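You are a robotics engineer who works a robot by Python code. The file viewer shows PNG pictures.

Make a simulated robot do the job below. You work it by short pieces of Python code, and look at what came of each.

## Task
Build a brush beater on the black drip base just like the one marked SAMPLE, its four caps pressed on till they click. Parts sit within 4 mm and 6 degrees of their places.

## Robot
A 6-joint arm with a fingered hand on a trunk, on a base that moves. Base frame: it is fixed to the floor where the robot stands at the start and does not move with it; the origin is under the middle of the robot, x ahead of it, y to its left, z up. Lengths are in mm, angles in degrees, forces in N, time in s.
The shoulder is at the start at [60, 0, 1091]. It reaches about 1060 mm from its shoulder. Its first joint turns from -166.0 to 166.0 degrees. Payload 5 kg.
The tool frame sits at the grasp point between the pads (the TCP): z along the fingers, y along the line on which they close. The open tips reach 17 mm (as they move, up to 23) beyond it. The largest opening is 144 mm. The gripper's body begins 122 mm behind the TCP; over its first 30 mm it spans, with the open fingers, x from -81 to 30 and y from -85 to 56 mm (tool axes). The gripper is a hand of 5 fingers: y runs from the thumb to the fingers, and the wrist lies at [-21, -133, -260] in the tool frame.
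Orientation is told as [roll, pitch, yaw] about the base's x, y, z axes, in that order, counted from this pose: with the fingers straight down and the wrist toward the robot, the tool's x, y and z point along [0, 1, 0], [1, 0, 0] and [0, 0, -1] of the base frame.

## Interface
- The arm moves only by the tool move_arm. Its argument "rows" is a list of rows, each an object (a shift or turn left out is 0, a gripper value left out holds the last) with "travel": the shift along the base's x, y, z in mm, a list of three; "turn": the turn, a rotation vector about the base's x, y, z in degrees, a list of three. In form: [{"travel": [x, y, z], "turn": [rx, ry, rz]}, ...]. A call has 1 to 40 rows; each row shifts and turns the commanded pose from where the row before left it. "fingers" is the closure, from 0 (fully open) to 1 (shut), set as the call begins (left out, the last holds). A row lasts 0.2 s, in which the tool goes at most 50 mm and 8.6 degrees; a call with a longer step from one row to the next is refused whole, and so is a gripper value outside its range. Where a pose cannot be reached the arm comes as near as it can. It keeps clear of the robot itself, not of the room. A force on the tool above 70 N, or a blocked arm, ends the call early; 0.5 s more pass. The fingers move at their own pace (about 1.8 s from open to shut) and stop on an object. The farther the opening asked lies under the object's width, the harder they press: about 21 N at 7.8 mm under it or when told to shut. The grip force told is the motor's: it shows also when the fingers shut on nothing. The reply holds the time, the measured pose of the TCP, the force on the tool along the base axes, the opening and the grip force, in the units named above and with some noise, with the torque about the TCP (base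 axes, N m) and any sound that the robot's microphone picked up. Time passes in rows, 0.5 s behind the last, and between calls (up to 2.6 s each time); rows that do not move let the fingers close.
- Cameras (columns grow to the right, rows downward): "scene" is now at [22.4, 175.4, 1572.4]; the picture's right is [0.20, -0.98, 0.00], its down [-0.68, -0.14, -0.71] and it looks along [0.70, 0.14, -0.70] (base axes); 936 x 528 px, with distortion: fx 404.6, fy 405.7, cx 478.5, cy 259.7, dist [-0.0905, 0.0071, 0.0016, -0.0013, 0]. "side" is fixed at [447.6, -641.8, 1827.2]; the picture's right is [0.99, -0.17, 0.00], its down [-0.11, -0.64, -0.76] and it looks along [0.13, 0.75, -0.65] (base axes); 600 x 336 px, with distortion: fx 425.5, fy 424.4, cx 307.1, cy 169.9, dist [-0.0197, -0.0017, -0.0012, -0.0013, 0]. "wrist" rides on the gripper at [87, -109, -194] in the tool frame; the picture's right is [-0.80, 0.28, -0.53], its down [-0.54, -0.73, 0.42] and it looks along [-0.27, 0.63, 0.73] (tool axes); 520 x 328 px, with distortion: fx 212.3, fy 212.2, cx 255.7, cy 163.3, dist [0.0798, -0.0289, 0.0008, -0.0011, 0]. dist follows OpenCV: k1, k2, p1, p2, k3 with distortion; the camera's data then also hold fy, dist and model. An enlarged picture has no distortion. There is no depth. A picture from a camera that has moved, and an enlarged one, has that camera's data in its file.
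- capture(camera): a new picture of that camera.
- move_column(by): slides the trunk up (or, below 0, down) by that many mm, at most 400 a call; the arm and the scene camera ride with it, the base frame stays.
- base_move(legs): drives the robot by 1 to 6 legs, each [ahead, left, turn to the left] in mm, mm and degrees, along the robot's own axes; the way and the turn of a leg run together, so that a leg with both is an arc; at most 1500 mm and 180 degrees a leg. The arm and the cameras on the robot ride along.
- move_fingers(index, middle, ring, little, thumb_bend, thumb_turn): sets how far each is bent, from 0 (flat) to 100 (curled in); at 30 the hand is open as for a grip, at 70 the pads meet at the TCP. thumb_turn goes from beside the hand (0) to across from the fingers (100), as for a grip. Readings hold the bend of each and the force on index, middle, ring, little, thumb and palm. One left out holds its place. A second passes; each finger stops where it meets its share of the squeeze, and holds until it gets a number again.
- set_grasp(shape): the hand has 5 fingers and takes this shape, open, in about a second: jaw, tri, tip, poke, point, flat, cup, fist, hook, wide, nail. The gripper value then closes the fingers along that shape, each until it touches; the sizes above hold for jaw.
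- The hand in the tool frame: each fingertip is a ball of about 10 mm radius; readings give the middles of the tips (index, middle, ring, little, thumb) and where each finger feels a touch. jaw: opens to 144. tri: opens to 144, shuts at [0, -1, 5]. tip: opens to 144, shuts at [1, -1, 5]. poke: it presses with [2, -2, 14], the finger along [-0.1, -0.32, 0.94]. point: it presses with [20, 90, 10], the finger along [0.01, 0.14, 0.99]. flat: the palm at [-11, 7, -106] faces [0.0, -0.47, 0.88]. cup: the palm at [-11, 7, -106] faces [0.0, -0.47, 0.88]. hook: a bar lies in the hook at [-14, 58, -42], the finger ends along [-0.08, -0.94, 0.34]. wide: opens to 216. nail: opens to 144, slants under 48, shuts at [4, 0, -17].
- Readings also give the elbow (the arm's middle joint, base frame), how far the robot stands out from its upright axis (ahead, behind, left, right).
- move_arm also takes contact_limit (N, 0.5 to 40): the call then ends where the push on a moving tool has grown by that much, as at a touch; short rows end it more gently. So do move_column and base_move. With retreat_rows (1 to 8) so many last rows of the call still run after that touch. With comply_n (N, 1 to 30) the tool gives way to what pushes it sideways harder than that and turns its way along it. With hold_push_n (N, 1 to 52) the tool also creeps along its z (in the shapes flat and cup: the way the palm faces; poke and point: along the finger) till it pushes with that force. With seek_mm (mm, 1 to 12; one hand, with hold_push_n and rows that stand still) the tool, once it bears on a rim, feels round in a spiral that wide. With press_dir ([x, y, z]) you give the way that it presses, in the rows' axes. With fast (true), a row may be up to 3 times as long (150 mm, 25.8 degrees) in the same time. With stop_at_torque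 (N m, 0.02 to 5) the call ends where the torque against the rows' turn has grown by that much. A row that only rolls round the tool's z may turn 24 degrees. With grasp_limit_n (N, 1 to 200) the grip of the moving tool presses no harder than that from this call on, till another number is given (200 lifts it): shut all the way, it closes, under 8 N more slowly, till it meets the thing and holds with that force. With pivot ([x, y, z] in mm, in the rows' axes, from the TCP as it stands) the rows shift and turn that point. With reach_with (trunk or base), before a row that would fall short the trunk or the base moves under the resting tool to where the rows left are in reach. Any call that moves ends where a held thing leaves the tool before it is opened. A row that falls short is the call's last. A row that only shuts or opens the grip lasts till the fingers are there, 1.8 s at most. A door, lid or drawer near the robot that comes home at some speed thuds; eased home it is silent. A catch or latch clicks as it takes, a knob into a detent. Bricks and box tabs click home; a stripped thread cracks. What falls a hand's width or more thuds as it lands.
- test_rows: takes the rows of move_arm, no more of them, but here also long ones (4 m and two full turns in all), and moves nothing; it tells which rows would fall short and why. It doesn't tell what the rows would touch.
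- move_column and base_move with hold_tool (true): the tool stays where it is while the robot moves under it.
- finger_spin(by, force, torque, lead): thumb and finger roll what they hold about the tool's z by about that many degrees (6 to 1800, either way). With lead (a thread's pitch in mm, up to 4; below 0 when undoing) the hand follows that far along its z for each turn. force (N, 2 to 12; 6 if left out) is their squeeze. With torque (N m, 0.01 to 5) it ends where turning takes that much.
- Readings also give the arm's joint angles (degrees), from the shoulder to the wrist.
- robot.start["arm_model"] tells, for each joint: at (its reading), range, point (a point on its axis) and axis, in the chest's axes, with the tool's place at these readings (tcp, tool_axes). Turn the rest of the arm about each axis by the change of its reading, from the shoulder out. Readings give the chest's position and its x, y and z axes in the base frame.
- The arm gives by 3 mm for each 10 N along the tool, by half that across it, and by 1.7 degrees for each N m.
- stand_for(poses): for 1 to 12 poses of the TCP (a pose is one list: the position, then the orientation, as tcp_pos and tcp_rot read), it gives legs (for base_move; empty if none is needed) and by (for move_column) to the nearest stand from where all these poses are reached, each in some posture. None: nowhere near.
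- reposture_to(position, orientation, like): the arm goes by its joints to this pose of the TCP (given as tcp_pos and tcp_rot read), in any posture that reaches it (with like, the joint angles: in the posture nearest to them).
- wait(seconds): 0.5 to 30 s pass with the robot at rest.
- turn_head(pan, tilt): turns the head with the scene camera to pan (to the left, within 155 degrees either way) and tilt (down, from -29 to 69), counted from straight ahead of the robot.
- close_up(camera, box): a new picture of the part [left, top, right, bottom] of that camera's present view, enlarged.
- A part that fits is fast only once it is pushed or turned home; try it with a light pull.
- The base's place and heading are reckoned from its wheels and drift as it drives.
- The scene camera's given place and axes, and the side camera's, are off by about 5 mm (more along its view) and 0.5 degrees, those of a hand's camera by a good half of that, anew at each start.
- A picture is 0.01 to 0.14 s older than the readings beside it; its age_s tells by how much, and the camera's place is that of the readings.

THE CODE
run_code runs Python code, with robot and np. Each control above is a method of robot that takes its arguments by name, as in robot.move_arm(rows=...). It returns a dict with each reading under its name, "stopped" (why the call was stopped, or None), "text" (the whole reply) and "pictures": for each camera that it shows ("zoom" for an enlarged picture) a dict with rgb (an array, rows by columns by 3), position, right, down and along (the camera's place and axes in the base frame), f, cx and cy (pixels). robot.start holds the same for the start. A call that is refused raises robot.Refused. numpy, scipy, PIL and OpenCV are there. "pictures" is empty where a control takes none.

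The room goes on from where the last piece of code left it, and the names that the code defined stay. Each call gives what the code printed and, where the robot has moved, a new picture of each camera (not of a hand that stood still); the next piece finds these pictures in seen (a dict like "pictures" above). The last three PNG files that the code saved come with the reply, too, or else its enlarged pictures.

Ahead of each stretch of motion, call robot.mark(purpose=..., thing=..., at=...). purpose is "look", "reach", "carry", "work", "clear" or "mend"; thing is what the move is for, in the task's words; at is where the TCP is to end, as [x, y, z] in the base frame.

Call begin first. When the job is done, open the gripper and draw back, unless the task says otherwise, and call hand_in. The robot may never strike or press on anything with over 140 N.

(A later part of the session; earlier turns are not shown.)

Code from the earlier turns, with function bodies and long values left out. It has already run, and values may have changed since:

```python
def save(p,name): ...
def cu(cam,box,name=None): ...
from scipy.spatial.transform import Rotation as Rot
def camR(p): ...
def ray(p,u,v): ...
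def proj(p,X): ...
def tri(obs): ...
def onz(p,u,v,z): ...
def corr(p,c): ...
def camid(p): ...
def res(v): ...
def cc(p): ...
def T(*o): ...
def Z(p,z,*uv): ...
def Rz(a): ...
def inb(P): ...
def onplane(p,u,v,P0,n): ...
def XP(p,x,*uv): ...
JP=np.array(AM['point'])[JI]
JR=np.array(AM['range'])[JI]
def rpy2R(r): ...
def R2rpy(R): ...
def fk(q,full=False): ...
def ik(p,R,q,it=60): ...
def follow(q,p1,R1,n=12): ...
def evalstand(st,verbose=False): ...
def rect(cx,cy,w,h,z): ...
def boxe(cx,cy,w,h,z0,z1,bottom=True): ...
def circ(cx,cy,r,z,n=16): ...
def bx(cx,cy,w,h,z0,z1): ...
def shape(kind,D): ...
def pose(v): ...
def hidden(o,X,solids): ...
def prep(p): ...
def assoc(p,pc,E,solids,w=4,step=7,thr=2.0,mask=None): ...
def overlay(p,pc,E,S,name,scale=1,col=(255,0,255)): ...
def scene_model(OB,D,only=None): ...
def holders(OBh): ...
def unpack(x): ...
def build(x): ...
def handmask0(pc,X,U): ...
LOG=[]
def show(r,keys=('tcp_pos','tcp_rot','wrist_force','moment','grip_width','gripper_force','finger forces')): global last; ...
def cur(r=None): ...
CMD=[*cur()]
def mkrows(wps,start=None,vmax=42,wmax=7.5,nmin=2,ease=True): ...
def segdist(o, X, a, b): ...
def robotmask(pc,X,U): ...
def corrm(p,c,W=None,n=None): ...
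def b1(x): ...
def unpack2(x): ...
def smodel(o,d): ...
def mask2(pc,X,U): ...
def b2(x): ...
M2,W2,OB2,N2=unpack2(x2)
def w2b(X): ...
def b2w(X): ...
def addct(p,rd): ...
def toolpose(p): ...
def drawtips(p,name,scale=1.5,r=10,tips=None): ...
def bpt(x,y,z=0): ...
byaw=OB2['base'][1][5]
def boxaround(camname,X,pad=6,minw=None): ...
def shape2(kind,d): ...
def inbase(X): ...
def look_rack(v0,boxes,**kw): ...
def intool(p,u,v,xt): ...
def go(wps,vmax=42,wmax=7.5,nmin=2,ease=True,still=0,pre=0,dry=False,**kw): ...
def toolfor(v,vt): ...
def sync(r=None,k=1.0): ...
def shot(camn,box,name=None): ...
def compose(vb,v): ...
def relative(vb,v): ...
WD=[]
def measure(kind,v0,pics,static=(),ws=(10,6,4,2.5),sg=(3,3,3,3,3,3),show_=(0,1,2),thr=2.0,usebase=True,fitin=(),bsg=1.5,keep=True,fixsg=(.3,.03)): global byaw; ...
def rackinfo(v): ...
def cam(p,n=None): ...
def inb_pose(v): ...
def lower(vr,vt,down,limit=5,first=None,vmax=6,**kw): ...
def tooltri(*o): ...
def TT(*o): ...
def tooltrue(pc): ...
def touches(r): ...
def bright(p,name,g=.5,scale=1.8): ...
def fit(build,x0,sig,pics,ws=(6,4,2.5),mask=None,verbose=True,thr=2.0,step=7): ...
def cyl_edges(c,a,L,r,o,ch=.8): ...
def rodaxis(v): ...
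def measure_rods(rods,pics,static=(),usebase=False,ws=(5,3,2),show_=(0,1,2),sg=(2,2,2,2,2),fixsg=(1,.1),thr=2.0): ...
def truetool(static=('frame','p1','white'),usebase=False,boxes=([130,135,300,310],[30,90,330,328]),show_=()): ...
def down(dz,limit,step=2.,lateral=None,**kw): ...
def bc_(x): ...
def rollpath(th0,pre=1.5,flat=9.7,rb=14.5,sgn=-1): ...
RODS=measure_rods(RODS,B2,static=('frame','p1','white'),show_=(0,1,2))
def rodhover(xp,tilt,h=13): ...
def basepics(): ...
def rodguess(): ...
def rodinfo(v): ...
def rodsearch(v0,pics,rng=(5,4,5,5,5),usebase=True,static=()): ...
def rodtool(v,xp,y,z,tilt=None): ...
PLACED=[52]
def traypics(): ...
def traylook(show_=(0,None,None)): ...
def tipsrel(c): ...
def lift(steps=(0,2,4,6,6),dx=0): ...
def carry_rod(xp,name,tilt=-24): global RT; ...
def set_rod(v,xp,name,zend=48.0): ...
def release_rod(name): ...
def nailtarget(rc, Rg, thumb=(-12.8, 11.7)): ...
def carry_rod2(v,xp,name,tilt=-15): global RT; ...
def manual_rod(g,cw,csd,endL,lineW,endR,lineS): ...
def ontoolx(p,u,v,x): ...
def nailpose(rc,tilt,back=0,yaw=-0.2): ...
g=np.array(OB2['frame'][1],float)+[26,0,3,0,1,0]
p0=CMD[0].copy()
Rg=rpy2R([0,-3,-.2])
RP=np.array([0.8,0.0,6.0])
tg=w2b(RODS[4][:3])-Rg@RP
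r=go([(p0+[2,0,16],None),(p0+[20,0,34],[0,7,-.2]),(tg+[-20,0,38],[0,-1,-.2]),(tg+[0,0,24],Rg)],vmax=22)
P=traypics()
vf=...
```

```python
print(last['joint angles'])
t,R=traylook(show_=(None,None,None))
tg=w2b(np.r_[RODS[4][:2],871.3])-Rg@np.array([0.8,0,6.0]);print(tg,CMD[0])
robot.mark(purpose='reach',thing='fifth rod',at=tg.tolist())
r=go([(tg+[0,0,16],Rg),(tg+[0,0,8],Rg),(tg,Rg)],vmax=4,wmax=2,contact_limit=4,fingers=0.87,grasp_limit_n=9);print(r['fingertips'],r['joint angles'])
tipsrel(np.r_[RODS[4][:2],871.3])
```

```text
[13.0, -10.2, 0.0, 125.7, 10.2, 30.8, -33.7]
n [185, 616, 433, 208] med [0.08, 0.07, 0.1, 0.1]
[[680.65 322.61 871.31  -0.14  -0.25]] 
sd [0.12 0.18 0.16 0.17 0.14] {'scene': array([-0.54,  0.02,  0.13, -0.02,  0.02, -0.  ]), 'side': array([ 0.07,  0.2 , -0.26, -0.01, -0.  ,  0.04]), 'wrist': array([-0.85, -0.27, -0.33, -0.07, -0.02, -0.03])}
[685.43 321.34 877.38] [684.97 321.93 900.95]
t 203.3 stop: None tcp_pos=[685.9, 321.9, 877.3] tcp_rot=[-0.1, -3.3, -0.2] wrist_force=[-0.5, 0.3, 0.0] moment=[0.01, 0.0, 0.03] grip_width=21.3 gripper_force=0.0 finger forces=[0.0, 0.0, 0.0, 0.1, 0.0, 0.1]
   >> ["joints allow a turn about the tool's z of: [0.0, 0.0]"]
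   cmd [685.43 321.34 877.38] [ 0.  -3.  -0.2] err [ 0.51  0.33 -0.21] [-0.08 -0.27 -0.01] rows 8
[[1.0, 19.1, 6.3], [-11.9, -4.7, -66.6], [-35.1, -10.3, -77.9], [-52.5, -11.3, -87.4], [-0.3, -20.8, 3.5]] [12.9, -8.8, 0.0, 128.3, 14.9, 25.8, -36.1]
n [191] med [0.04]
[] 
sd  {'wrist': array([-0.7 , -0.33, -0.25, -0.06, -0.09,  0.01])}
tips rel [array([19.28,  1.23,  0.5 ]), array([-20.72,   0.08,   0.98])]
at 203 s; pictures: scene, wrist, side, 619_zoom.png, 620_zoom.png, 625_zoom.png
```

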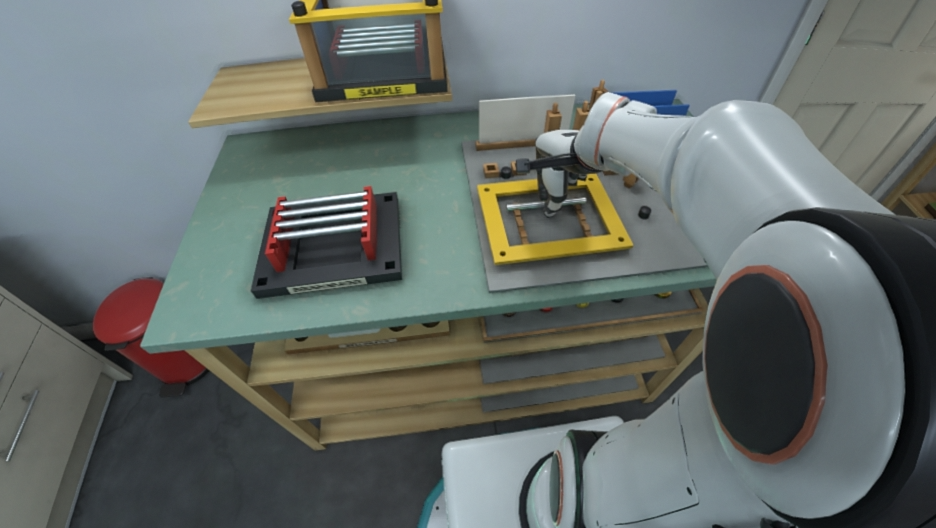

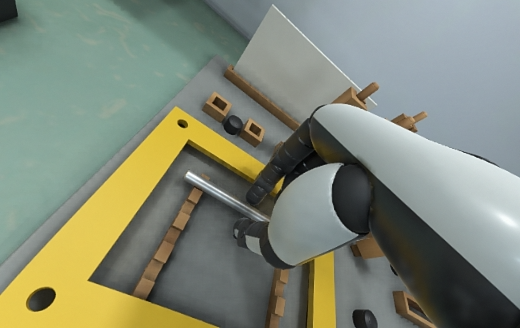

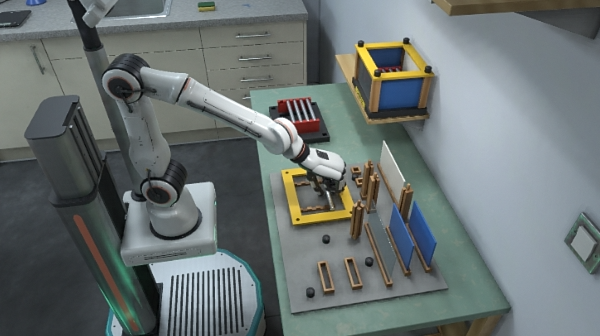

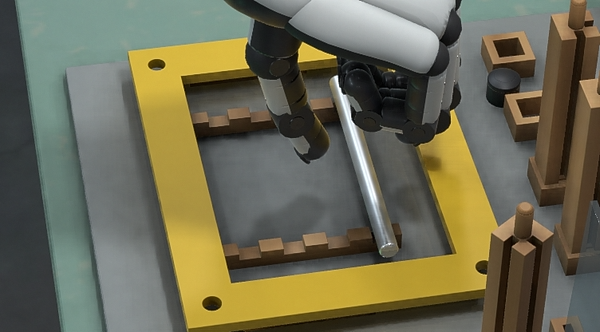

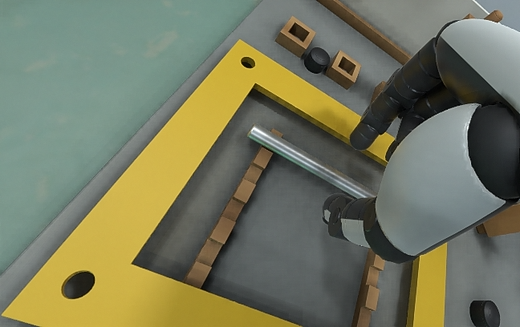

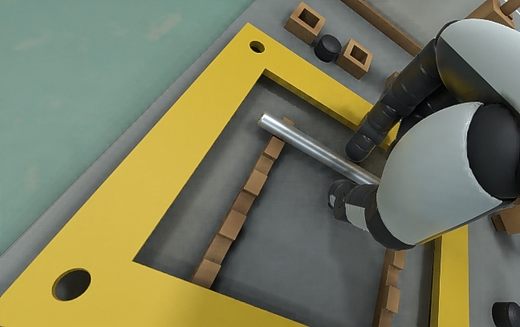

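```python
r=show(robot.move_arm(rows=[dict(travel=[0,0,0])],fingers=1));print(r['fingertips'])
tc=touches(r)
assert tc and tc[0] is not None and tc[4] is not None
RT=np.array([0.6,(tc[0][1]+tc[4][1])/2,(tc[0][2]+tc[4][2])/2+.5]);print(RT)
Rg=rpy2R([0,-22,byaw]);tg=w2b(bpt(-52.2,-.1,62))-Rg@RT;p0=CMD[0].copy()
robot.mark(purpose='carry',thing='fifth rod',at=tg.tolist())
wp=[(p0+[0,0,12],None),(p0+[-2,12,45],[0,-3,0]),([660,500,972],[0,-9,.5]),(tg+[4,-30,26],[0,-21,byaw]),(tg,Rg)]
go(wp,vmax=36,still=1,dry=True)
r=go(wp,vmax=36,still=1);print(r['fingertips'],r['joint angles'])
P=basepics();measure_rods([],P,usebase=True,show_=());t,R=tooltrue(WD[-1][1]);g=np.r_[t+R@RT,0,byaw]
v=measure_rods([rodsearch(g,P,rng=(2,2,2,5,4))],P,usebase=True,ws=(3,2.5,2),sg=(1,1,1,1,1),show_=(0,1,None))[0];rodinfo(v)
t,R=tooltrue(WD[-1][1]);print('rod in tool',(v[:3]-t)@R,rodaxis(v)@R)
```

```text
t 205.1 stop: None tcp_pos=[685.9, 320.0, 877.4] tcp_rot=[-0.2, -3.5, -0.2] wrist_force=[1.3, -1.5, 0.3] moment=[0.02, -0.01, 0.01] grip_width=11.7 gripper_force=9.0 finger forces=[7.8, 0.1, 0.1, 0.0, 6.2, 0.0]
   >> ['mean force: [0.44, -0.06, 0.19]', 'touch: [[0.9, 6.2, 5.5], -, -, -, [0.3, -6.0, 5.0]]', "joints allow a turn about the tool's z of: [0.0, 0.0]"]
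[[1.8, 12.9, 4.6], [-12.2, -4.3, -80.3], [-35.1, -8.7, -91.3], [-51.8, -9.3, -97.6], [0.0, -14.8, 3.5]]
[0.6  0.1  5.75]
16 every row is in reach
fingertips at the last pose, as now bent (base frame): [[615.0, 732.0, 944.0], [567.0, 717.0, 1016.0], [559.0, 694.0, 1024.0], [557.0, 677.0, 1031.0], [588.0, 730.0, 934.0]]
t 209.3 stop: None tcp_pos=[600.4, 730.7, 943.0] tcp_rot=[0.1, -21.9, 1.4] wrist_force=[-0.4, 0.1, -0.4] moment=[-0.01, 0.01, 0.02] grip_width=11.6 gripper_force=9.1 finger forces=[7.0, 0.0, 0.0, 0.1, 7.1, 0.0]
   >> ['touch: [[1.2, 4.3, 5.3], -, -, -, [1.2, -5.6, 4.8]]', "joints allow a turn about the tool's z of: [170.0, -40.0]"]
   cmd [601.11 730.32 942.55] [  0.   -22.     1.02] err [-0.58 -0.16  1.  ] [0.1  0.12 0.37] rows 16
[[1.8, 12.9, 4.6], [-12.3, -2.9, -82.8], [-36.6, -5.4, -92.9], [-52.5, -8.4, -100.5], [0.0, -14.8, 3.5]] [-58.5, -6.7, 0.0, 125.3, -87.5, 57.4, 87.5]
n [246, 287, 0, 230] med [0.37, 0.15, None, 0.21]
[] 
sd  {'scene': array([0., 0., 0., 0., 0., 0.]), 'side': array([ 0.21,  0.42, -0.28,  0.01,  0.05, -0.03]), 'wrist': array([3.29, 0.42, 1.07, 0.01, 0.55, 0.01])}
search [597.76 732.24 938.58   0.28   2.33] -91.8 97
n [293, 304, 0, 252] med [0.39, 0.14, None, 0.23]
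[[597.82 732.25 939.39   0.6    2.4 ]] 
sd [0.38 0.18 0.39 0.36 0.39] {'scene': array([-0.,  0., -0., -0.,  0., -0.]), 'side': array([ 0.22,  0.41, -0.29,  0.01,  0.05, -0.03]), 'wrist': array([3.3 , 0.43, 1.04, 0.01, 0.55, 0.01])}
centre [-52.67   0.72  64.23] left end [-54.56  79.69  65.05] right end [-50.77 -78.25  63.4 ]
rod in tool [ 0.15 -1.19  3.81] [ 1.   -0.01 -0.01]
at 209 s; pictures: scene, wrist, side, a.png, b.png
```

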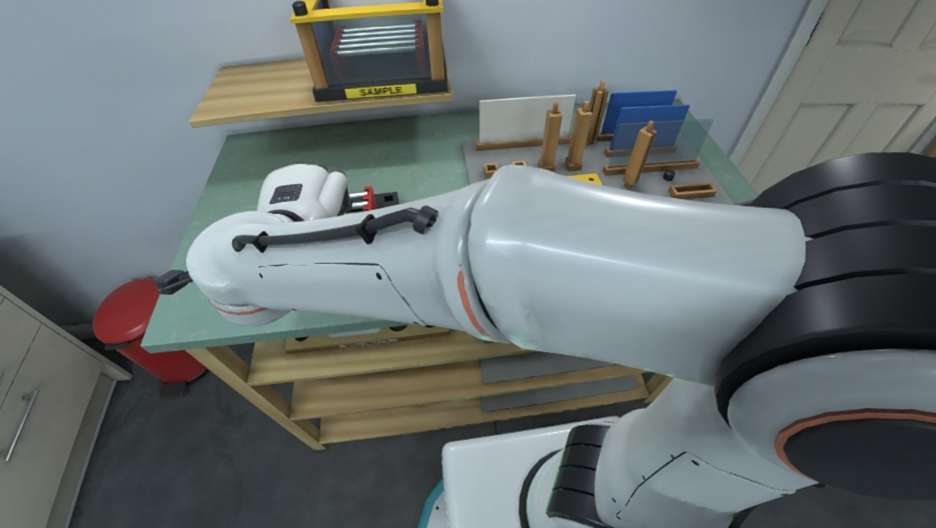

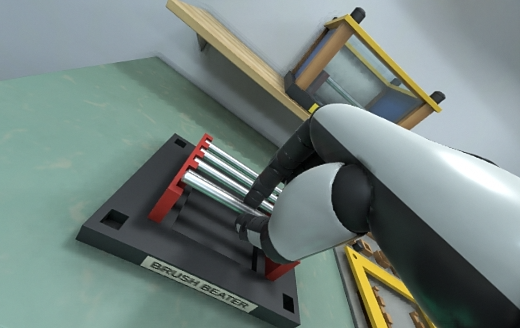

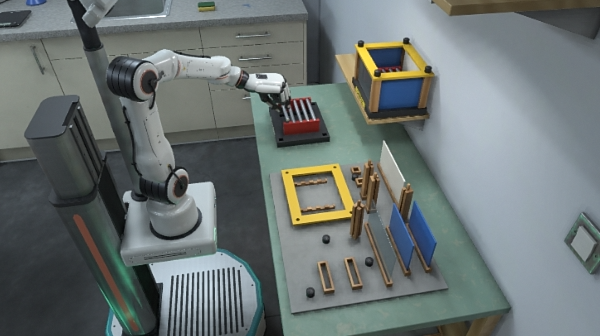

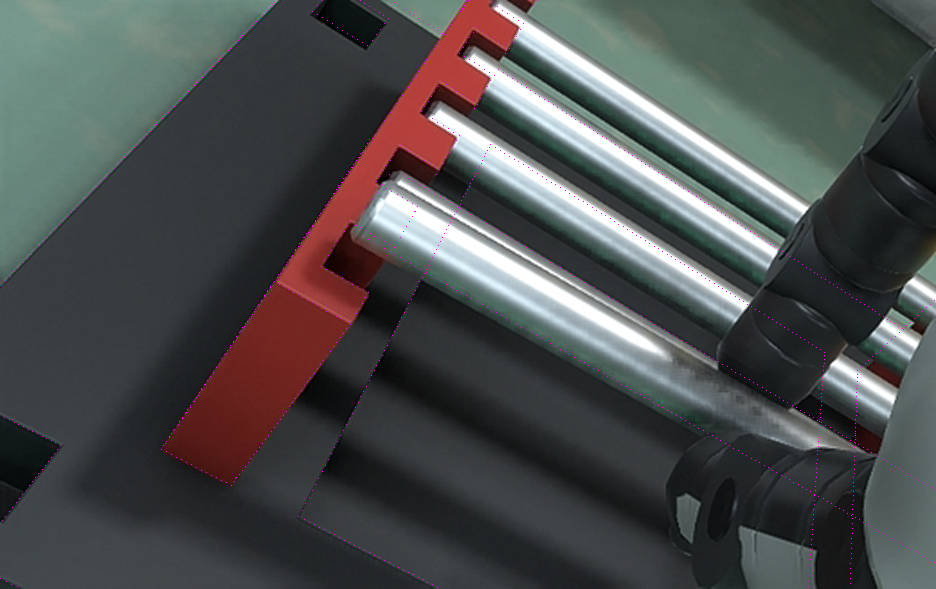

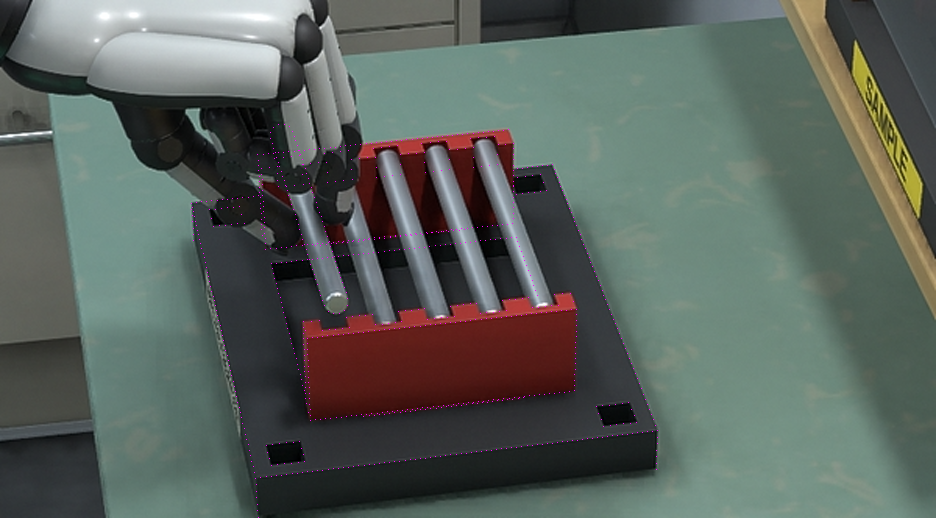

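```python
CMD[:]=[w2b(t),R]
vm=v.copy();vm[:3]=bpt(-52.1,.55,63.4);vm[3]=.1;vm[4]=1.9
p1_,R1_=rodtool(vm,-52.1,-.1,58,tilt=-2)
robot.mark(purpose='carry',thing='fifth rod',at=(p1_-[0,0,8.5]).tolist())
r=down(8.5,2.5,step=1.7,lateral=(p1_,R1_));print(r['fingertips'],'sank',p1_[2]-CMD[0][2])
a=shot('wrist',[150,150,230,205],'a.png');b=shot('side',[265,85,325,135],'b.png')
```

```text
t 210.8 stop: None tcp_pos=[601.8, 728.8, 929.2] tcp_rot=[-0.3, -23.8, 0.5] wrist_force=[-1.1, -0.1, -1.0] moment=[-0.03, -0.02, 0.0] grip_width=11.6 gripper_force=9.3 finger forces=[7.0, 0.0, 0.0, 0.1, 7.1, 0.1]
   >> ['touch: [[1.1, 5.2, 5.1], -, -, -, [0.6, -5.9, 4.7]]', "joints allow a turn about the tool's z of: [160.0, -40.0]"]
   now [602.44 730.97 929.53] err [-1.   -2.16 -0.5 ]
[[1.8, 12.9, 4.6], [-12.3, -2.9, -82.8], [-36.6, -5.4, -92.9], [-52.5, -8.4, -100.5], [0.0, -14.8, 3.5]] sank 8.5
at 211 s; pictures: scene, wrist, side, a.png, b.png
```

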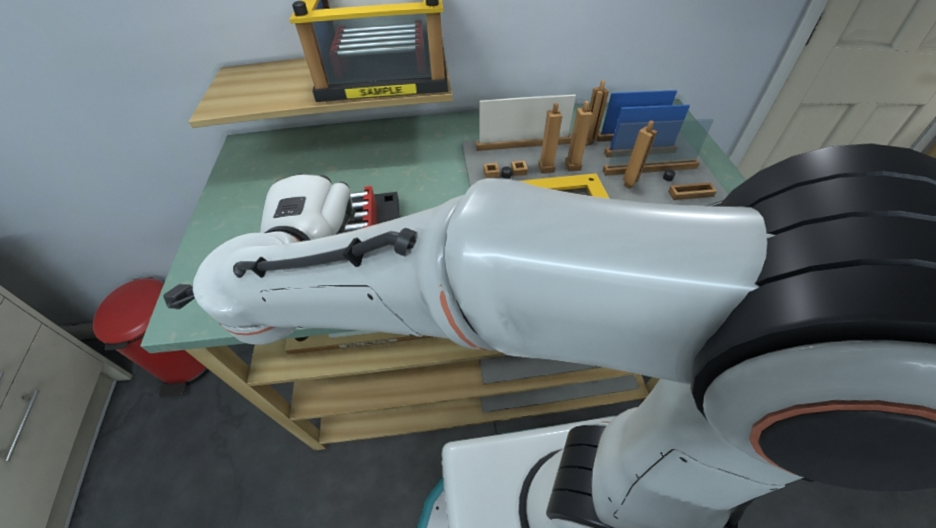

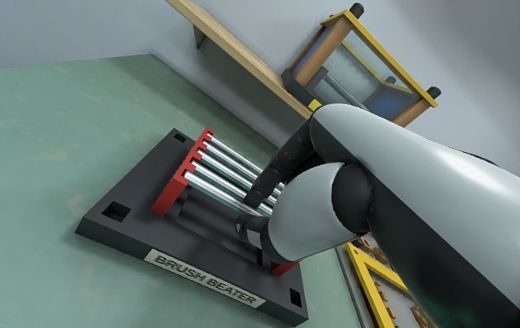

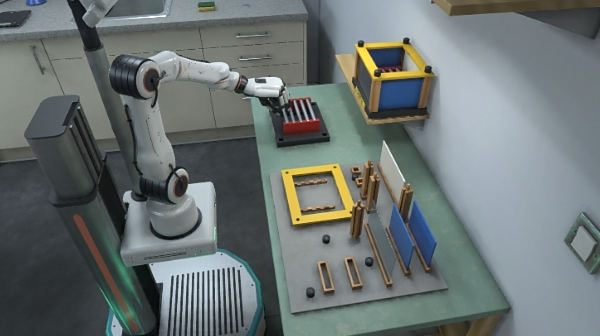

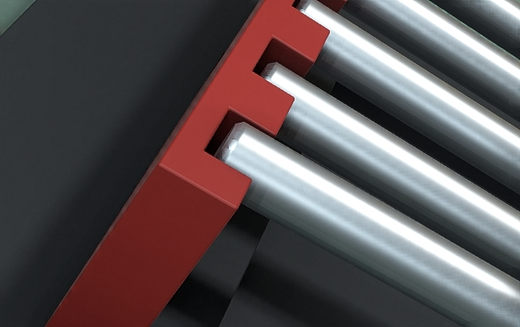

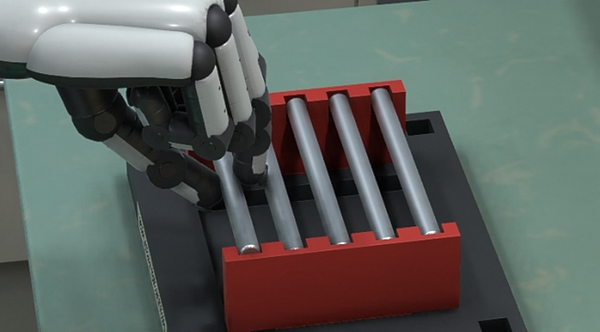

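```python
def tst(wps,start=None):
    p,R=start or CMD;rows=[]
    for w,o in wps:
        R2=np.array(o) if np.shape(o)==(3,3) else rpy2R(o);w=np.array(w,float)
        rows.append(dict(travel=(w-p).tolist(),turn=np.degrees(Rot.from_matrix(R2@R.T).as_rotvec()).tolist()));p,R=w,R2
    print(robot.test_rows(rows=rows)['text'].split('\nfingertips')[0])
S={k:w2b(bpt(x,y,102)) for k,(x,y) in dict(FL=(-83,108),FR=(-83,-108),BL=(83,108),BR=(83,-108)).items()};print(S)
PP={k:w2b(np.array(OB2[k][1][:3])-[0,0,18]) for k in('p1','p2','p3','p4')};print(PP)
up=lambda p,z:np.r_[p[:2],z]
pre=[([610,700,1000],[0,-10,0]),([680,450,1060],[0,0,0])]
tst(pre+[(up(PP['p4'],1050),[0,0,34]),(PP['p4'],[0,0,34]),(up(PP['p4'],1050),[0,0,34]),([690,400,1070],[0,0,15]),(up(S['BL'],1070),[0,0,1]),(S['BL'],[0,0,1])])
tst(pre+[(up(PP['p2'],1050),[0,0,0]),(PP['p2'],[0,0,0]),(up(PP['p2'],1050),[0,0,0]),([690,400,1070],[0,0,0]),(up(S['FL'],1070),[0,0,1]),(S['FL'],[0,0,1])])
tst(pre+[(up(PP['p3'],1050),[0,0,14]),(PP['p3'],[0,0,14]),(up(PP['p3'],1120),[0,0,14]),([690,400,1070],[0,0,0]),(up(S['BR'],1030),[0,0,1]),(S['BR'],[0,0,1])])
tst(pre+[(up(PP['p1'],1050),[0,0,0]),(PP['p1'],[0,0,0]),(up(PP['p1'],1030),[0,0,0]),([690,450,1030],[0,0,50]),(up(S['FR'],1030),[0,0,91]),(S['FR'],[0,0,91])])
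tst(pre+[(up(PP['p1'],1050),[0,0,-90]),(PP['p1'],[0,0,-90]),(up(PP['p1'],1030),[0,0,-90]),([690,450,1030],[0,0,-40]),(up(S['FR'],1030),[0,0,1]),(S['FR'],[0,0,1])])
for r in LOG:
    if r.get('shape')=='tri': print(r['time_s'],r['tcp_pos'],r['tcp_rot'],r['grip_width'],r['gripper_force'],r['fingertips'][0],r['fingertips'][1],r['fingertips'][4],[l for l in r['text'].split('\n') if l.startswith('touch')])
print(JR,JP)
```

```text
{'FL': array([570.61, 838.49, 977.26]), 'FR': array([574.49, 622.52, 977.26]), 'BL': array([736.58, 841.47, 977.26]), 'BR': array([740.46, 625.5 , 977.26])}
{'p1': array([804.72, 292.07, 975.04]), 'p2': array([804.61, 231.99, 975.  ]), 'p3': array([883.13, 170.44, 973.85]), 'p4': array([728.78, 132.26, 974.14])}
every row is in reach
every row is in reach
every row is in reach
every row is in reach
every row is in reach
4.7 [361.0, 843.5, 1070.2] [-0.2, 0.0, 0.2] 142.0 0.0 [12.6, 80.9, 4.2] [-12.0, 82.6, 6.5] [0.2, -83.2, 3.2] []
7.2 [514.4, 500.1, 1076.4] [0.3, 0.3, 0.1] 47.3 0.0 [11.1, 32.8, 5.9] [-12.4, 33.1, 5.3] [-0.4, -33.8, 4.2] []
11.2 [612.7, 11.5, 978.6] [0.1, -0.1, -0.3] 47.2 0.0 [11.1, 32.8, 5.9] [-12.4, 33.1, 5.3] [-0.4, -33.8, 4.2] []
12.6 [616.0, 7.4, 905.5] [-0.2, 0.0, -0.2] 47.2 0.0 [11.1, 32.8, 5.9] [-12.4, 33.1, 5.3] [-0.4, -33.8, 4.2] []
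14.5 [616.3, 7.3, 905.4] [-0.2, 0.0, -0.3] 7.7 20.4 [11.3, 12.4, 6.3] [-13.1, 13.6, 5.3] [0.2, -17.2, 4.3] ['touch: [[12.3, 4.8, 5.5], [-12.7, 4.8, 4.9], -, -, [0.0, -9.3, 3.7]]']
20.4 [654.1, 812.1, 936.2] [0.1, -0.2, 91.4] 7.6 21.0 [12.3, 11.5, 6.2] [-12.2, 12.8, 4.5] [0.2, -17.2, 4.3] ['touch: [[12.0, 4.5, 6.2], [-12.0, 6.2, 5.1], -, -, [0.9, -9.3, 4.3]]']
21.1 [651.6, 809.6, 924.5] [0.3, -0.2, 88.6] 7.3 21.4 [11.8, 11.4, 6.2] [-12.2, 12.8, 4.5] [0.2, -17.2, 4.3] ['touch: [[12.3, 5.7, 6.7], [-12.0, 6.8, 4.5], -, -, [0.5, -8.7, 3.9]]']
24.0 [652.8, 811.6, 906.8] [0.4, -0.1, 89.2] 7.3 20.3 [11.8, 11.4, 6.2] [-12.2, 12.8, 4.5] [0.2, -17.2, 4.3] ['touch: [[11.5, 5.3, 6.8], [-11.9, 5.8, 4.5], -, -, [0.3, -9.1, 3.6]]']
25.7 [652.7, 811.6, 906.4] [0.5, 0.0, 89.0] 35.1 0.1 [12.2, 27.1, 5.3] [-13.1, 26.5, 5.8] [-0.7, -29.1, 3.8] []
32.0 [688.1, 6.2, 904.9] [0.2, 0.0, 0.1] 35.1 0.0 [12.2, 27.1, 5.3] [-13.1, 26.5, 5.8] [-0.7, -29.1, 3.8] []
33.5 [688.4, 6.1, 904.7] [0.2, 0.0, 0.1] 9.7 21.2 [13.1, 15.5, 5.2] [-11.5, 15.3, 5.5] [0.4, -13.5, 3.6] ['touch: [[11.8, 8.9, 5.3], [-12.6, 8.3, 5.9], -, -, [0.4, -5.4, 4.0]]']
39.6 [658.4, 655.0, 933.3] [-0.1, 0.2, -88.7] 8.5 20.9 [11.5, 15.1, 5.3] [-12.2, 14.6, 5.9] [0.4, -13.5, 3.6] ['touch: [[12.4, 7.6, 5.1], [-13.2, 6.5, 6.1], -, -, [0.0, -6.1, 4.4]]']
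42.6 [657.4, 654.9, 908.2] [-0.2, -0.4, -88.2] 8.6 21.2 [11.5, 15.1, 5.3] [-12.2, 14.6, 5.9] [0.4, -13.5, 3.6] ['touch: [[11.6, 8.1, 4.7], [-13.0, 6.8, 6.2], -, -, [0.2, -6.1, 4.1]]']
44.3 [657.4, 655.0, 908.0] [-0.2, -0.4, -88.2] 35.8 0.0 [12.4, 26.8, 5.8] [-11.8, 28.2, 4.9] [0.3, -28.2, 4.1] []
45.4 [656.4, 651.9, 966.3] [-0.1, -0.2, -88.2] 35.8 0.1 [12.4, 26.8, 5.8] [-11.8, 28.2, 4.9] [0.3, -28.2, 4.1] []
49.4 [633.4, 319.2, 1053.6] [0.1, -0.1, -0.3] 8.7 0.1 [12.4, 14.8, 6.0] [-11.9, 15.0, 5.8] [0.0, -16.1, 3.8] []
51.8 [630.9, 321.2, 905.3] [0.2, -0.1, -0.3] 8.7 0.0 [12.4, 14.8, 6.0] [-11.9, 15.0, 5.8] [0.0, -16.1, 3.8] []
[[-164.  164.]
 [ -84.  118.]
 [   2.  147.]
 [-164.  164.]
 [-164.  164.]
 [-172.  172.]] [[  60.1   -1.4 -171.4]
 [  60.2   -1.7    0.2]
 [  64.8   42.6  353.3]
 [  78.6  178.4  342.2]
 [ 105.   437.   241. ]
 [ 147.1  437.2  185.1]]
at 211 s; pictures: scene, wrist, side
```

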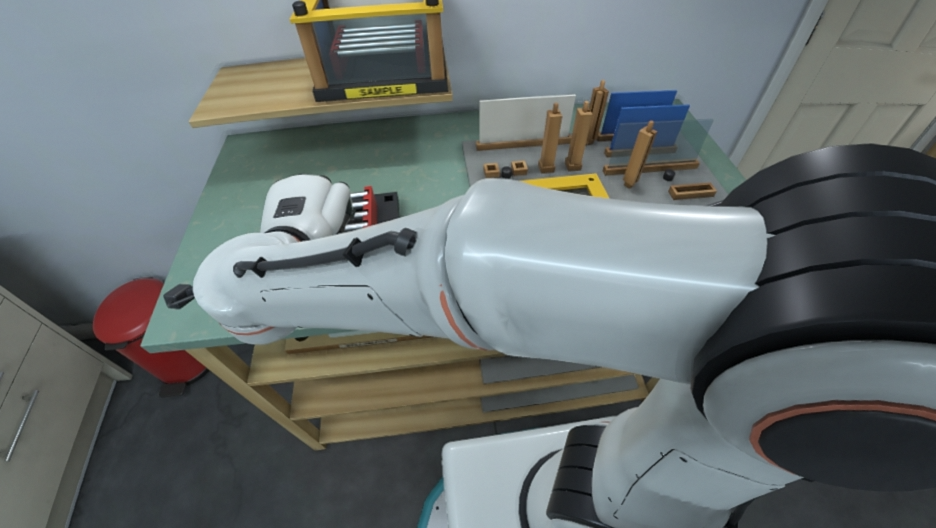

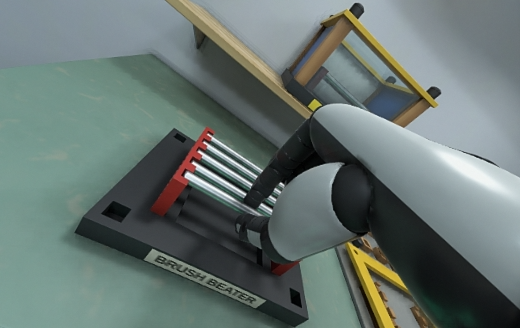

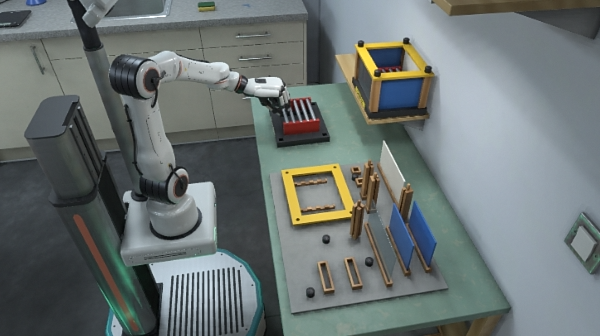

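```python
robot.mark(purpose='clear',thing='fifth rod',at=[615,690,1000])
r=show(robot.move_arm(rows=[dict(travel=[0,0,0])],fingers=0.89));print(r['fingertips'])
PLACED.append(-52);LEFT=[]
p0=CMD[0].copy()
r=go([(p0+[-5,0,16],None),(p0+[0,-10,50],[0,-17,0]),([625,660,1005],[0,-6,0])],vmax=30)
r=show(robot.set_grasp(shape='tri'))
tg=PP['p4']+[0,0,42]
robot.mark(purpose='reach',thing='free-standing post for the back left corner',at=tg.tolist())
r=go([([672,450,1050],[0,0,8]),([705,220,1058],[0,0,28]),(tg+[0,0,30],[0,0,33.9]),(tg,[0,0,33.9])],vmax=42,fingers=0.68,grasp_limit_n=200,still=1);print(r['fingertips'],r['joint angles'])
p=shot('side',[265,80,345,148],'c.png')
a=shot('wrist',[130,135,330,320],'a.png');b=shot('side',[320,170,400,250],'b.png')
```

```text
t 211.6 stop: None tcp_pos=[601.7, 728.8, 929.7] tcp_rot=[-0.3, -23.8, 0.5] wrist_force=[-0.7, -0.1, 0.8] moment=[-0.06, 0.02, 0.02] grip_width=12.6 gripper_force=0.0 finger forces=[0.1, 0.0, 0.1, 0.0, 0.2, 0.1]
   >> ['mean force: [-0.36, 0.02, -0.5]', 'touch: [-, -, -, -, [0.0, -7.2, 8.4]]', "joints allow a turn about the tool's z of: [160.0, -40.0]"]
[[2.8, 14.3, 5.1], [-12.3, -2.9, -82.8], [-36.6, -5.4, -92.9], [-52.5, -8.4, -100.5], [0.1, -16.9, 3.9]]
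t 213.5 stop: None tcp_pos=[623.4, 657.2, 1003.6] tcp_rot=[0.0, -6.9, -0.1] wrist_force=[0.9, -0.3, -0.6] moment=[-0.01, 0.04, -0.02] grip_width=18.3 gripper_force=0.1 finger forces=[0.1, 0.0, 0.0, 0.1, 0.0, 0.0]
   >> ["joints allow a turn about the tool's z of: [110.0, -150.0]"]
   cmd [ 625.  660. 1005.] [ 0. -6.  0.] err [-1.63 -2.56 -1.15] [ 0.04 -0.89 -0.11] rows 6
t 214.4 stop: None tcp_pos=[623.5, 657.3, 1003.5] tcp_rot=[0.0, -6.9, -0.1] wrist_force=[0.1, -0.9, -0.7] moment=[0.0, 0.02, -0.02] grip_width=132.5 gripper_force=0.1 finger forces=[0.0, 0.0, 0.1, 0.0, 0.0, 0.1]
t 218.7 stop: None tcp_pos=[728.0, 131.8, 1016.3] tcp_rot=[-0.3, -0.5, 33.8] wrist_force=[0.1, -0.4, -1.1] moment=[-0.02, 0.01, 0.01] grip_width=45.2 gripper_force=0.1 finger forces=[0.0, 0.1, 0.0, 0.0, 0.0, 0.1]
   >> ["joints allow a turn about the tool's z of: [170.0, -50.0]"]
   cmd [ 728.78  132.26 1016.14] [ 0.   0.  33.9] err [-1.04 -0.56  0.31] [ 0.09 -0.55 -0.1 ] rows 17
[[12.2, 32.9, 6.0], [-12.4, 33.4, 6.4], [-34.9, -9.6, -78.0], [-52.1, -11.9, -86.7], [0.7, -34.8, 3.9]] [38.0, 17.6, 0.0, 76.6, 10.2, 89.7, -104.4]
at 219 s; pictures: scene, wrist, side, c.png, a.png, b.png
```

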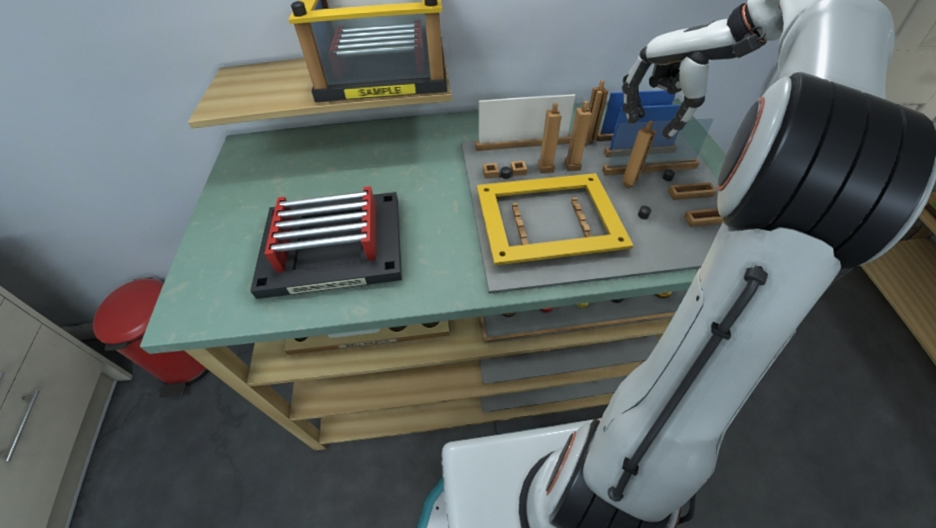

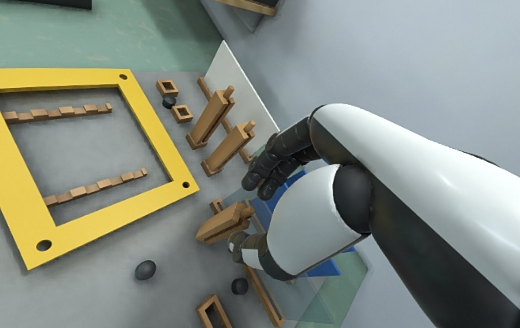

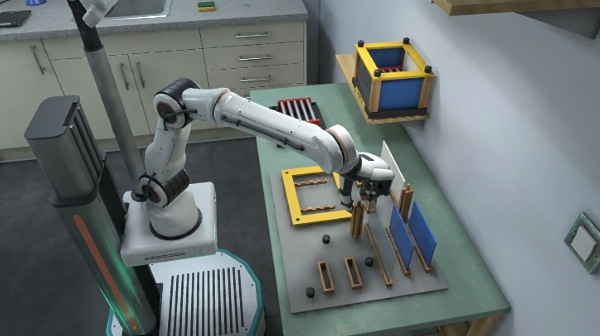

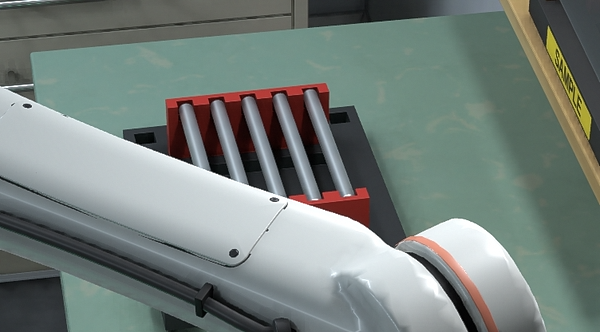

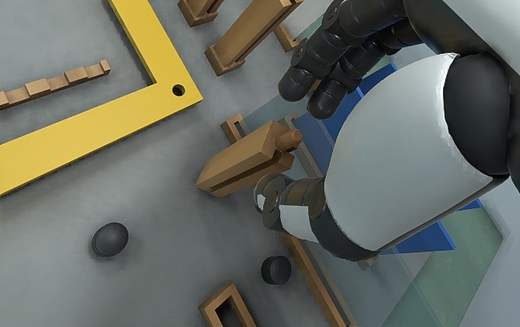

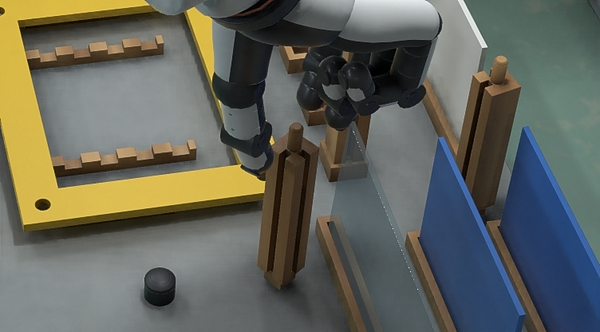

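```python
P=[a,b,shot('scene',[590,95,700,200]),shot('wrist',[170,170,290,270])]
vp=measure('post',OB2['p4'][1],P,static=('frame','p1','p2','p3','b1','white'),usebase=False,sg=(2,2,1,.3,.3,2),show_=(3,1,None),fixsg=(1,.1),ws=(8,5,3,2))
t,R=tooltrue(WD[-1][1]);print(t,b2w(CMD[0]),R2rpy(R))
```

```text
n [273, 466, 830, 194] med [0.14, 0.1, 0.13, 0.13]
pose [723.85 132.71 992.3   -0.07   0.04 -56.05] sd [0.13 0.11 0.16 0.06 0.08 0.18] base moved [ 0. -0.  0.]
{'scene': array([-0.59, -0.9 ,  0.26,  0.  ,  0.03,  0.07]), 'side': array([ 0.48, -0.06,  0.1 , -0.02, -0.01,  0.06]), 'wrist': array([-0.77,  0.33, -0.85, -0.11, -0.05,  0.06])}
[ 720.97  133.41 1015.8 ] [ 723.36  132.56 1016.14] [-0.28 -0.49 33.86]
at 219 s; pictures: a.png, b.png
```

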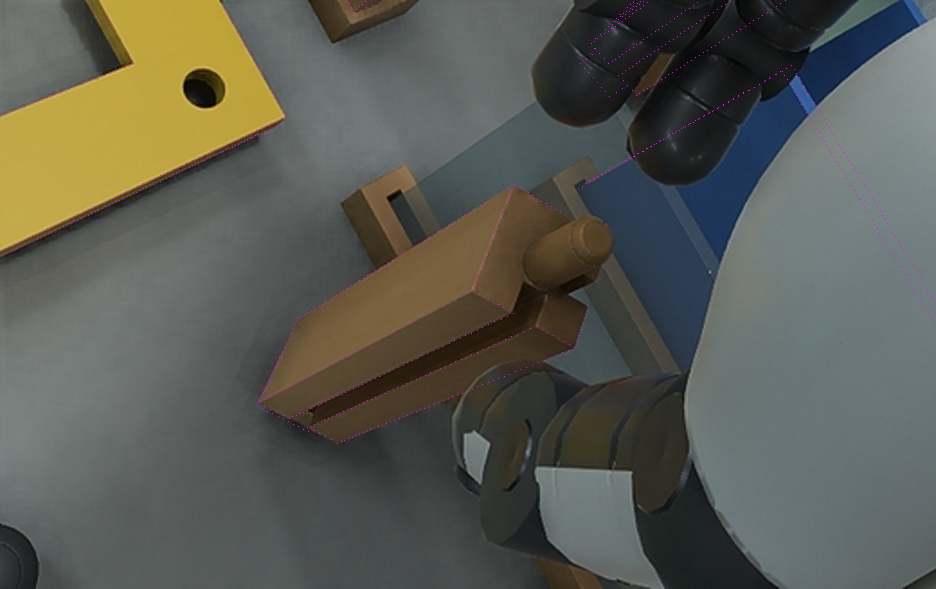

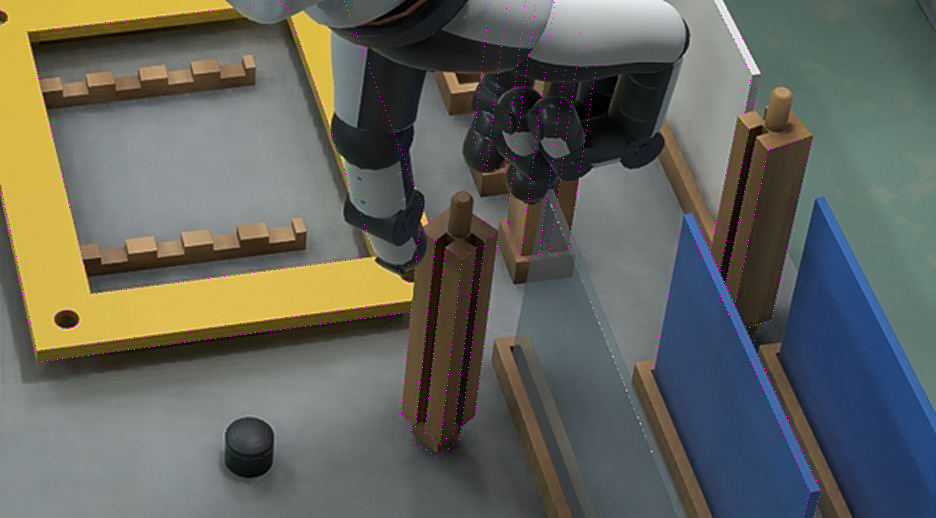

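```python
def settrue():
    t,R=tooltrue(WD[-1][1]);CMD[:]=[w2b(t),R];return t,R
def intool(v):
    t,R=tooltrue(WD[-1][1]);a,Ra=pose(v);return (a-t)@R,R.T@Ra
def pickdown(v,yaw,depth,name,fingers=0.75,off=(0,0),lim=21):
    settrue();Rg=rpy2R([0,0,yaw]);tg=w2b(np.array(v[:3],float)-[0,0,depth])+Rg@np.r_[off,0]
    robot.mark(purpose='reach',thing=name,at=tg.tolist())
    h=CMD[0][2]-tg[2]
    r=go([(tg+[0,0,h-9],Rg),(tg,Rg)],vmax=8,wmax=3,fingers=fingers,contact_limit=4);print(r['fingertips'])
    if r['stopped']: return r
    r=show(robot.move_arm(rows=[dict(travel=[0,0,0])],fingers=1,grasp_limit_n=lim));print(r['fingertips']);return r
r=pickdown(vp,33.95,13,'free-standing post for the back left corner',lim=200)
a=shot('wrist',[150,150,310,290],'a.png');b=shot('side',[320,170,400,250],'b.png')
```

```text
t 220.8 stop: None tcp_pos=[730.4, 131.5, 980.8] tcp_rot=[0.2, -0.2, 33.8] wrist_force=[0.6, 1.3, -1.0] moment=[-0.02, 0.0, 0.04] grip_width=34.6 gripper_force=0.2 finger forces=[0.0, 0.0, 0.0, 0.0, 0.0, 0.1]
   >> ["joints allow a turn about the tool's z of: [180.0, -50.0]"]
   cmd [728.96 132.25 979.39] [ 0.    0.   33.95] err [ 1.49 -0.8   0.76] [ 0.29  0.04 -0.12] rows 7
[[11.4, 28.2, 5.8], [-11.6, 27.7, 5.8], [-34.9, -9.6, -78.0], [-51.5, -12.0, -87.9], [-0.2, -29.4, 4.2]]
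t 221.9 stop: None tcp_pos=[730.4, 131.1, 980.6] tcp_rot=[0.2, -0.2, 33.8] wrist_force=[0.6, 0.4, 0.4] moment=[-0.04, -0.01, 0.01] grip_width=19.1 gripper_force=17.8 finger forces=[7.4, 6.3, 0.0, 0.0, 13.1, 0.0]
   >> ['mean force: [-0.14, 0.33, 0.37]', 'touch: [[11.2, 9.0, 4.4], [-8.6, 12.4, 4.5], -, -, [0.4, -12.8, 3.6]]', "joints allow a turn about the tool's z of: [180.0, -50.0]"]
[[12.3, 18.0, 5.3], [-12.6, 19.6, 4.6], [-35.1, -10.1, -82.1], [-51.3, -10.5, -91.0], [0.2, -18.1, 2.5]]
at 222 s; pictures: scene, wrist, side, a.png, b.png
```

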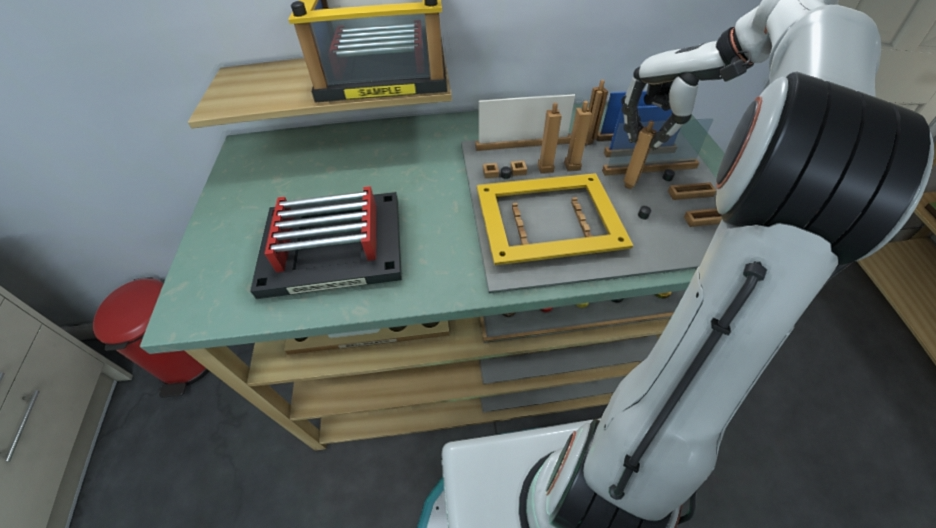

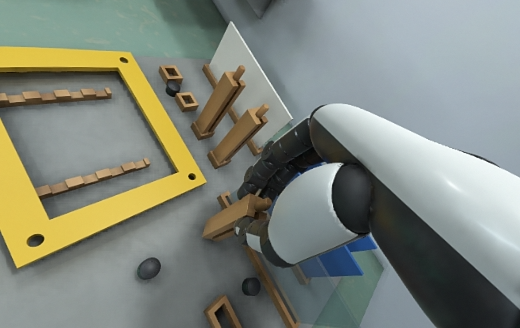

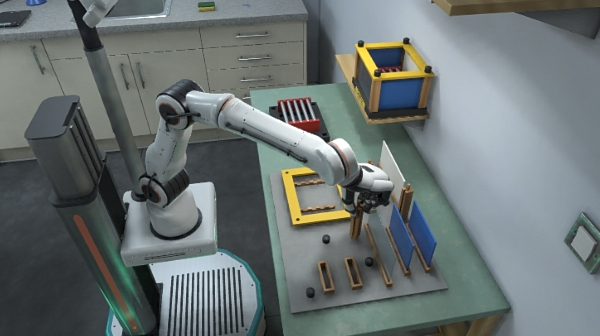

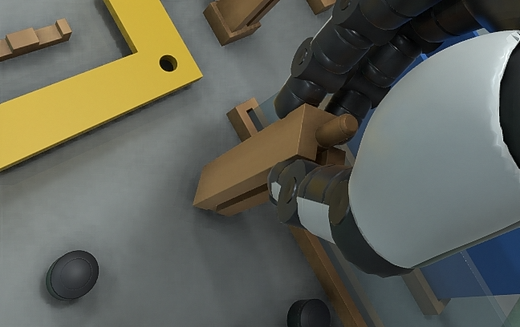

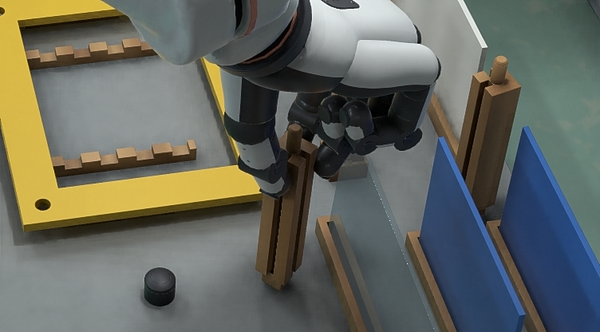

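```python
P=[a,b,shot('scene',[590,95,700,200])]
vq=measure('post',vp+[0,0,0,0,0,-5],P,static=('frame','p1','p2','p3','b1','white'),usebase=False,sg=(3,3,1,2,2,6),show_=(0,1,None),fixsg=(1,.1),ws=(14,10,6,3,2))
o,Ro=intool(vq);print(o,Rot.from_matrix(Ro).as_euler('xyz',degrees=True))
```

```text
n [210, 407, 734] med [0.08, 0.09, 0.16]
pose [722.87 131.85 992.65  -0.39   0.46 -46.49] sd [0.18 0.16 0.18 0.08 0.13 0.23] base moved [ 0. -0. -0.]
{'scene': array([-0.51, -0.81, -0.24, -0.02,  0.01,  0.07]), 'side': array([ 0.31, -0.03,  0.16, -0.02, -0.01,  0.06]), 'wrist': array([-0.37, -0.01,  0.8 , -0.07,  0.02,  0.05])}
[  0.19  -1.4  -12.7 ] [179.57  -0.23 170.39]
at 222 s; pictures: a.png, b.png
```

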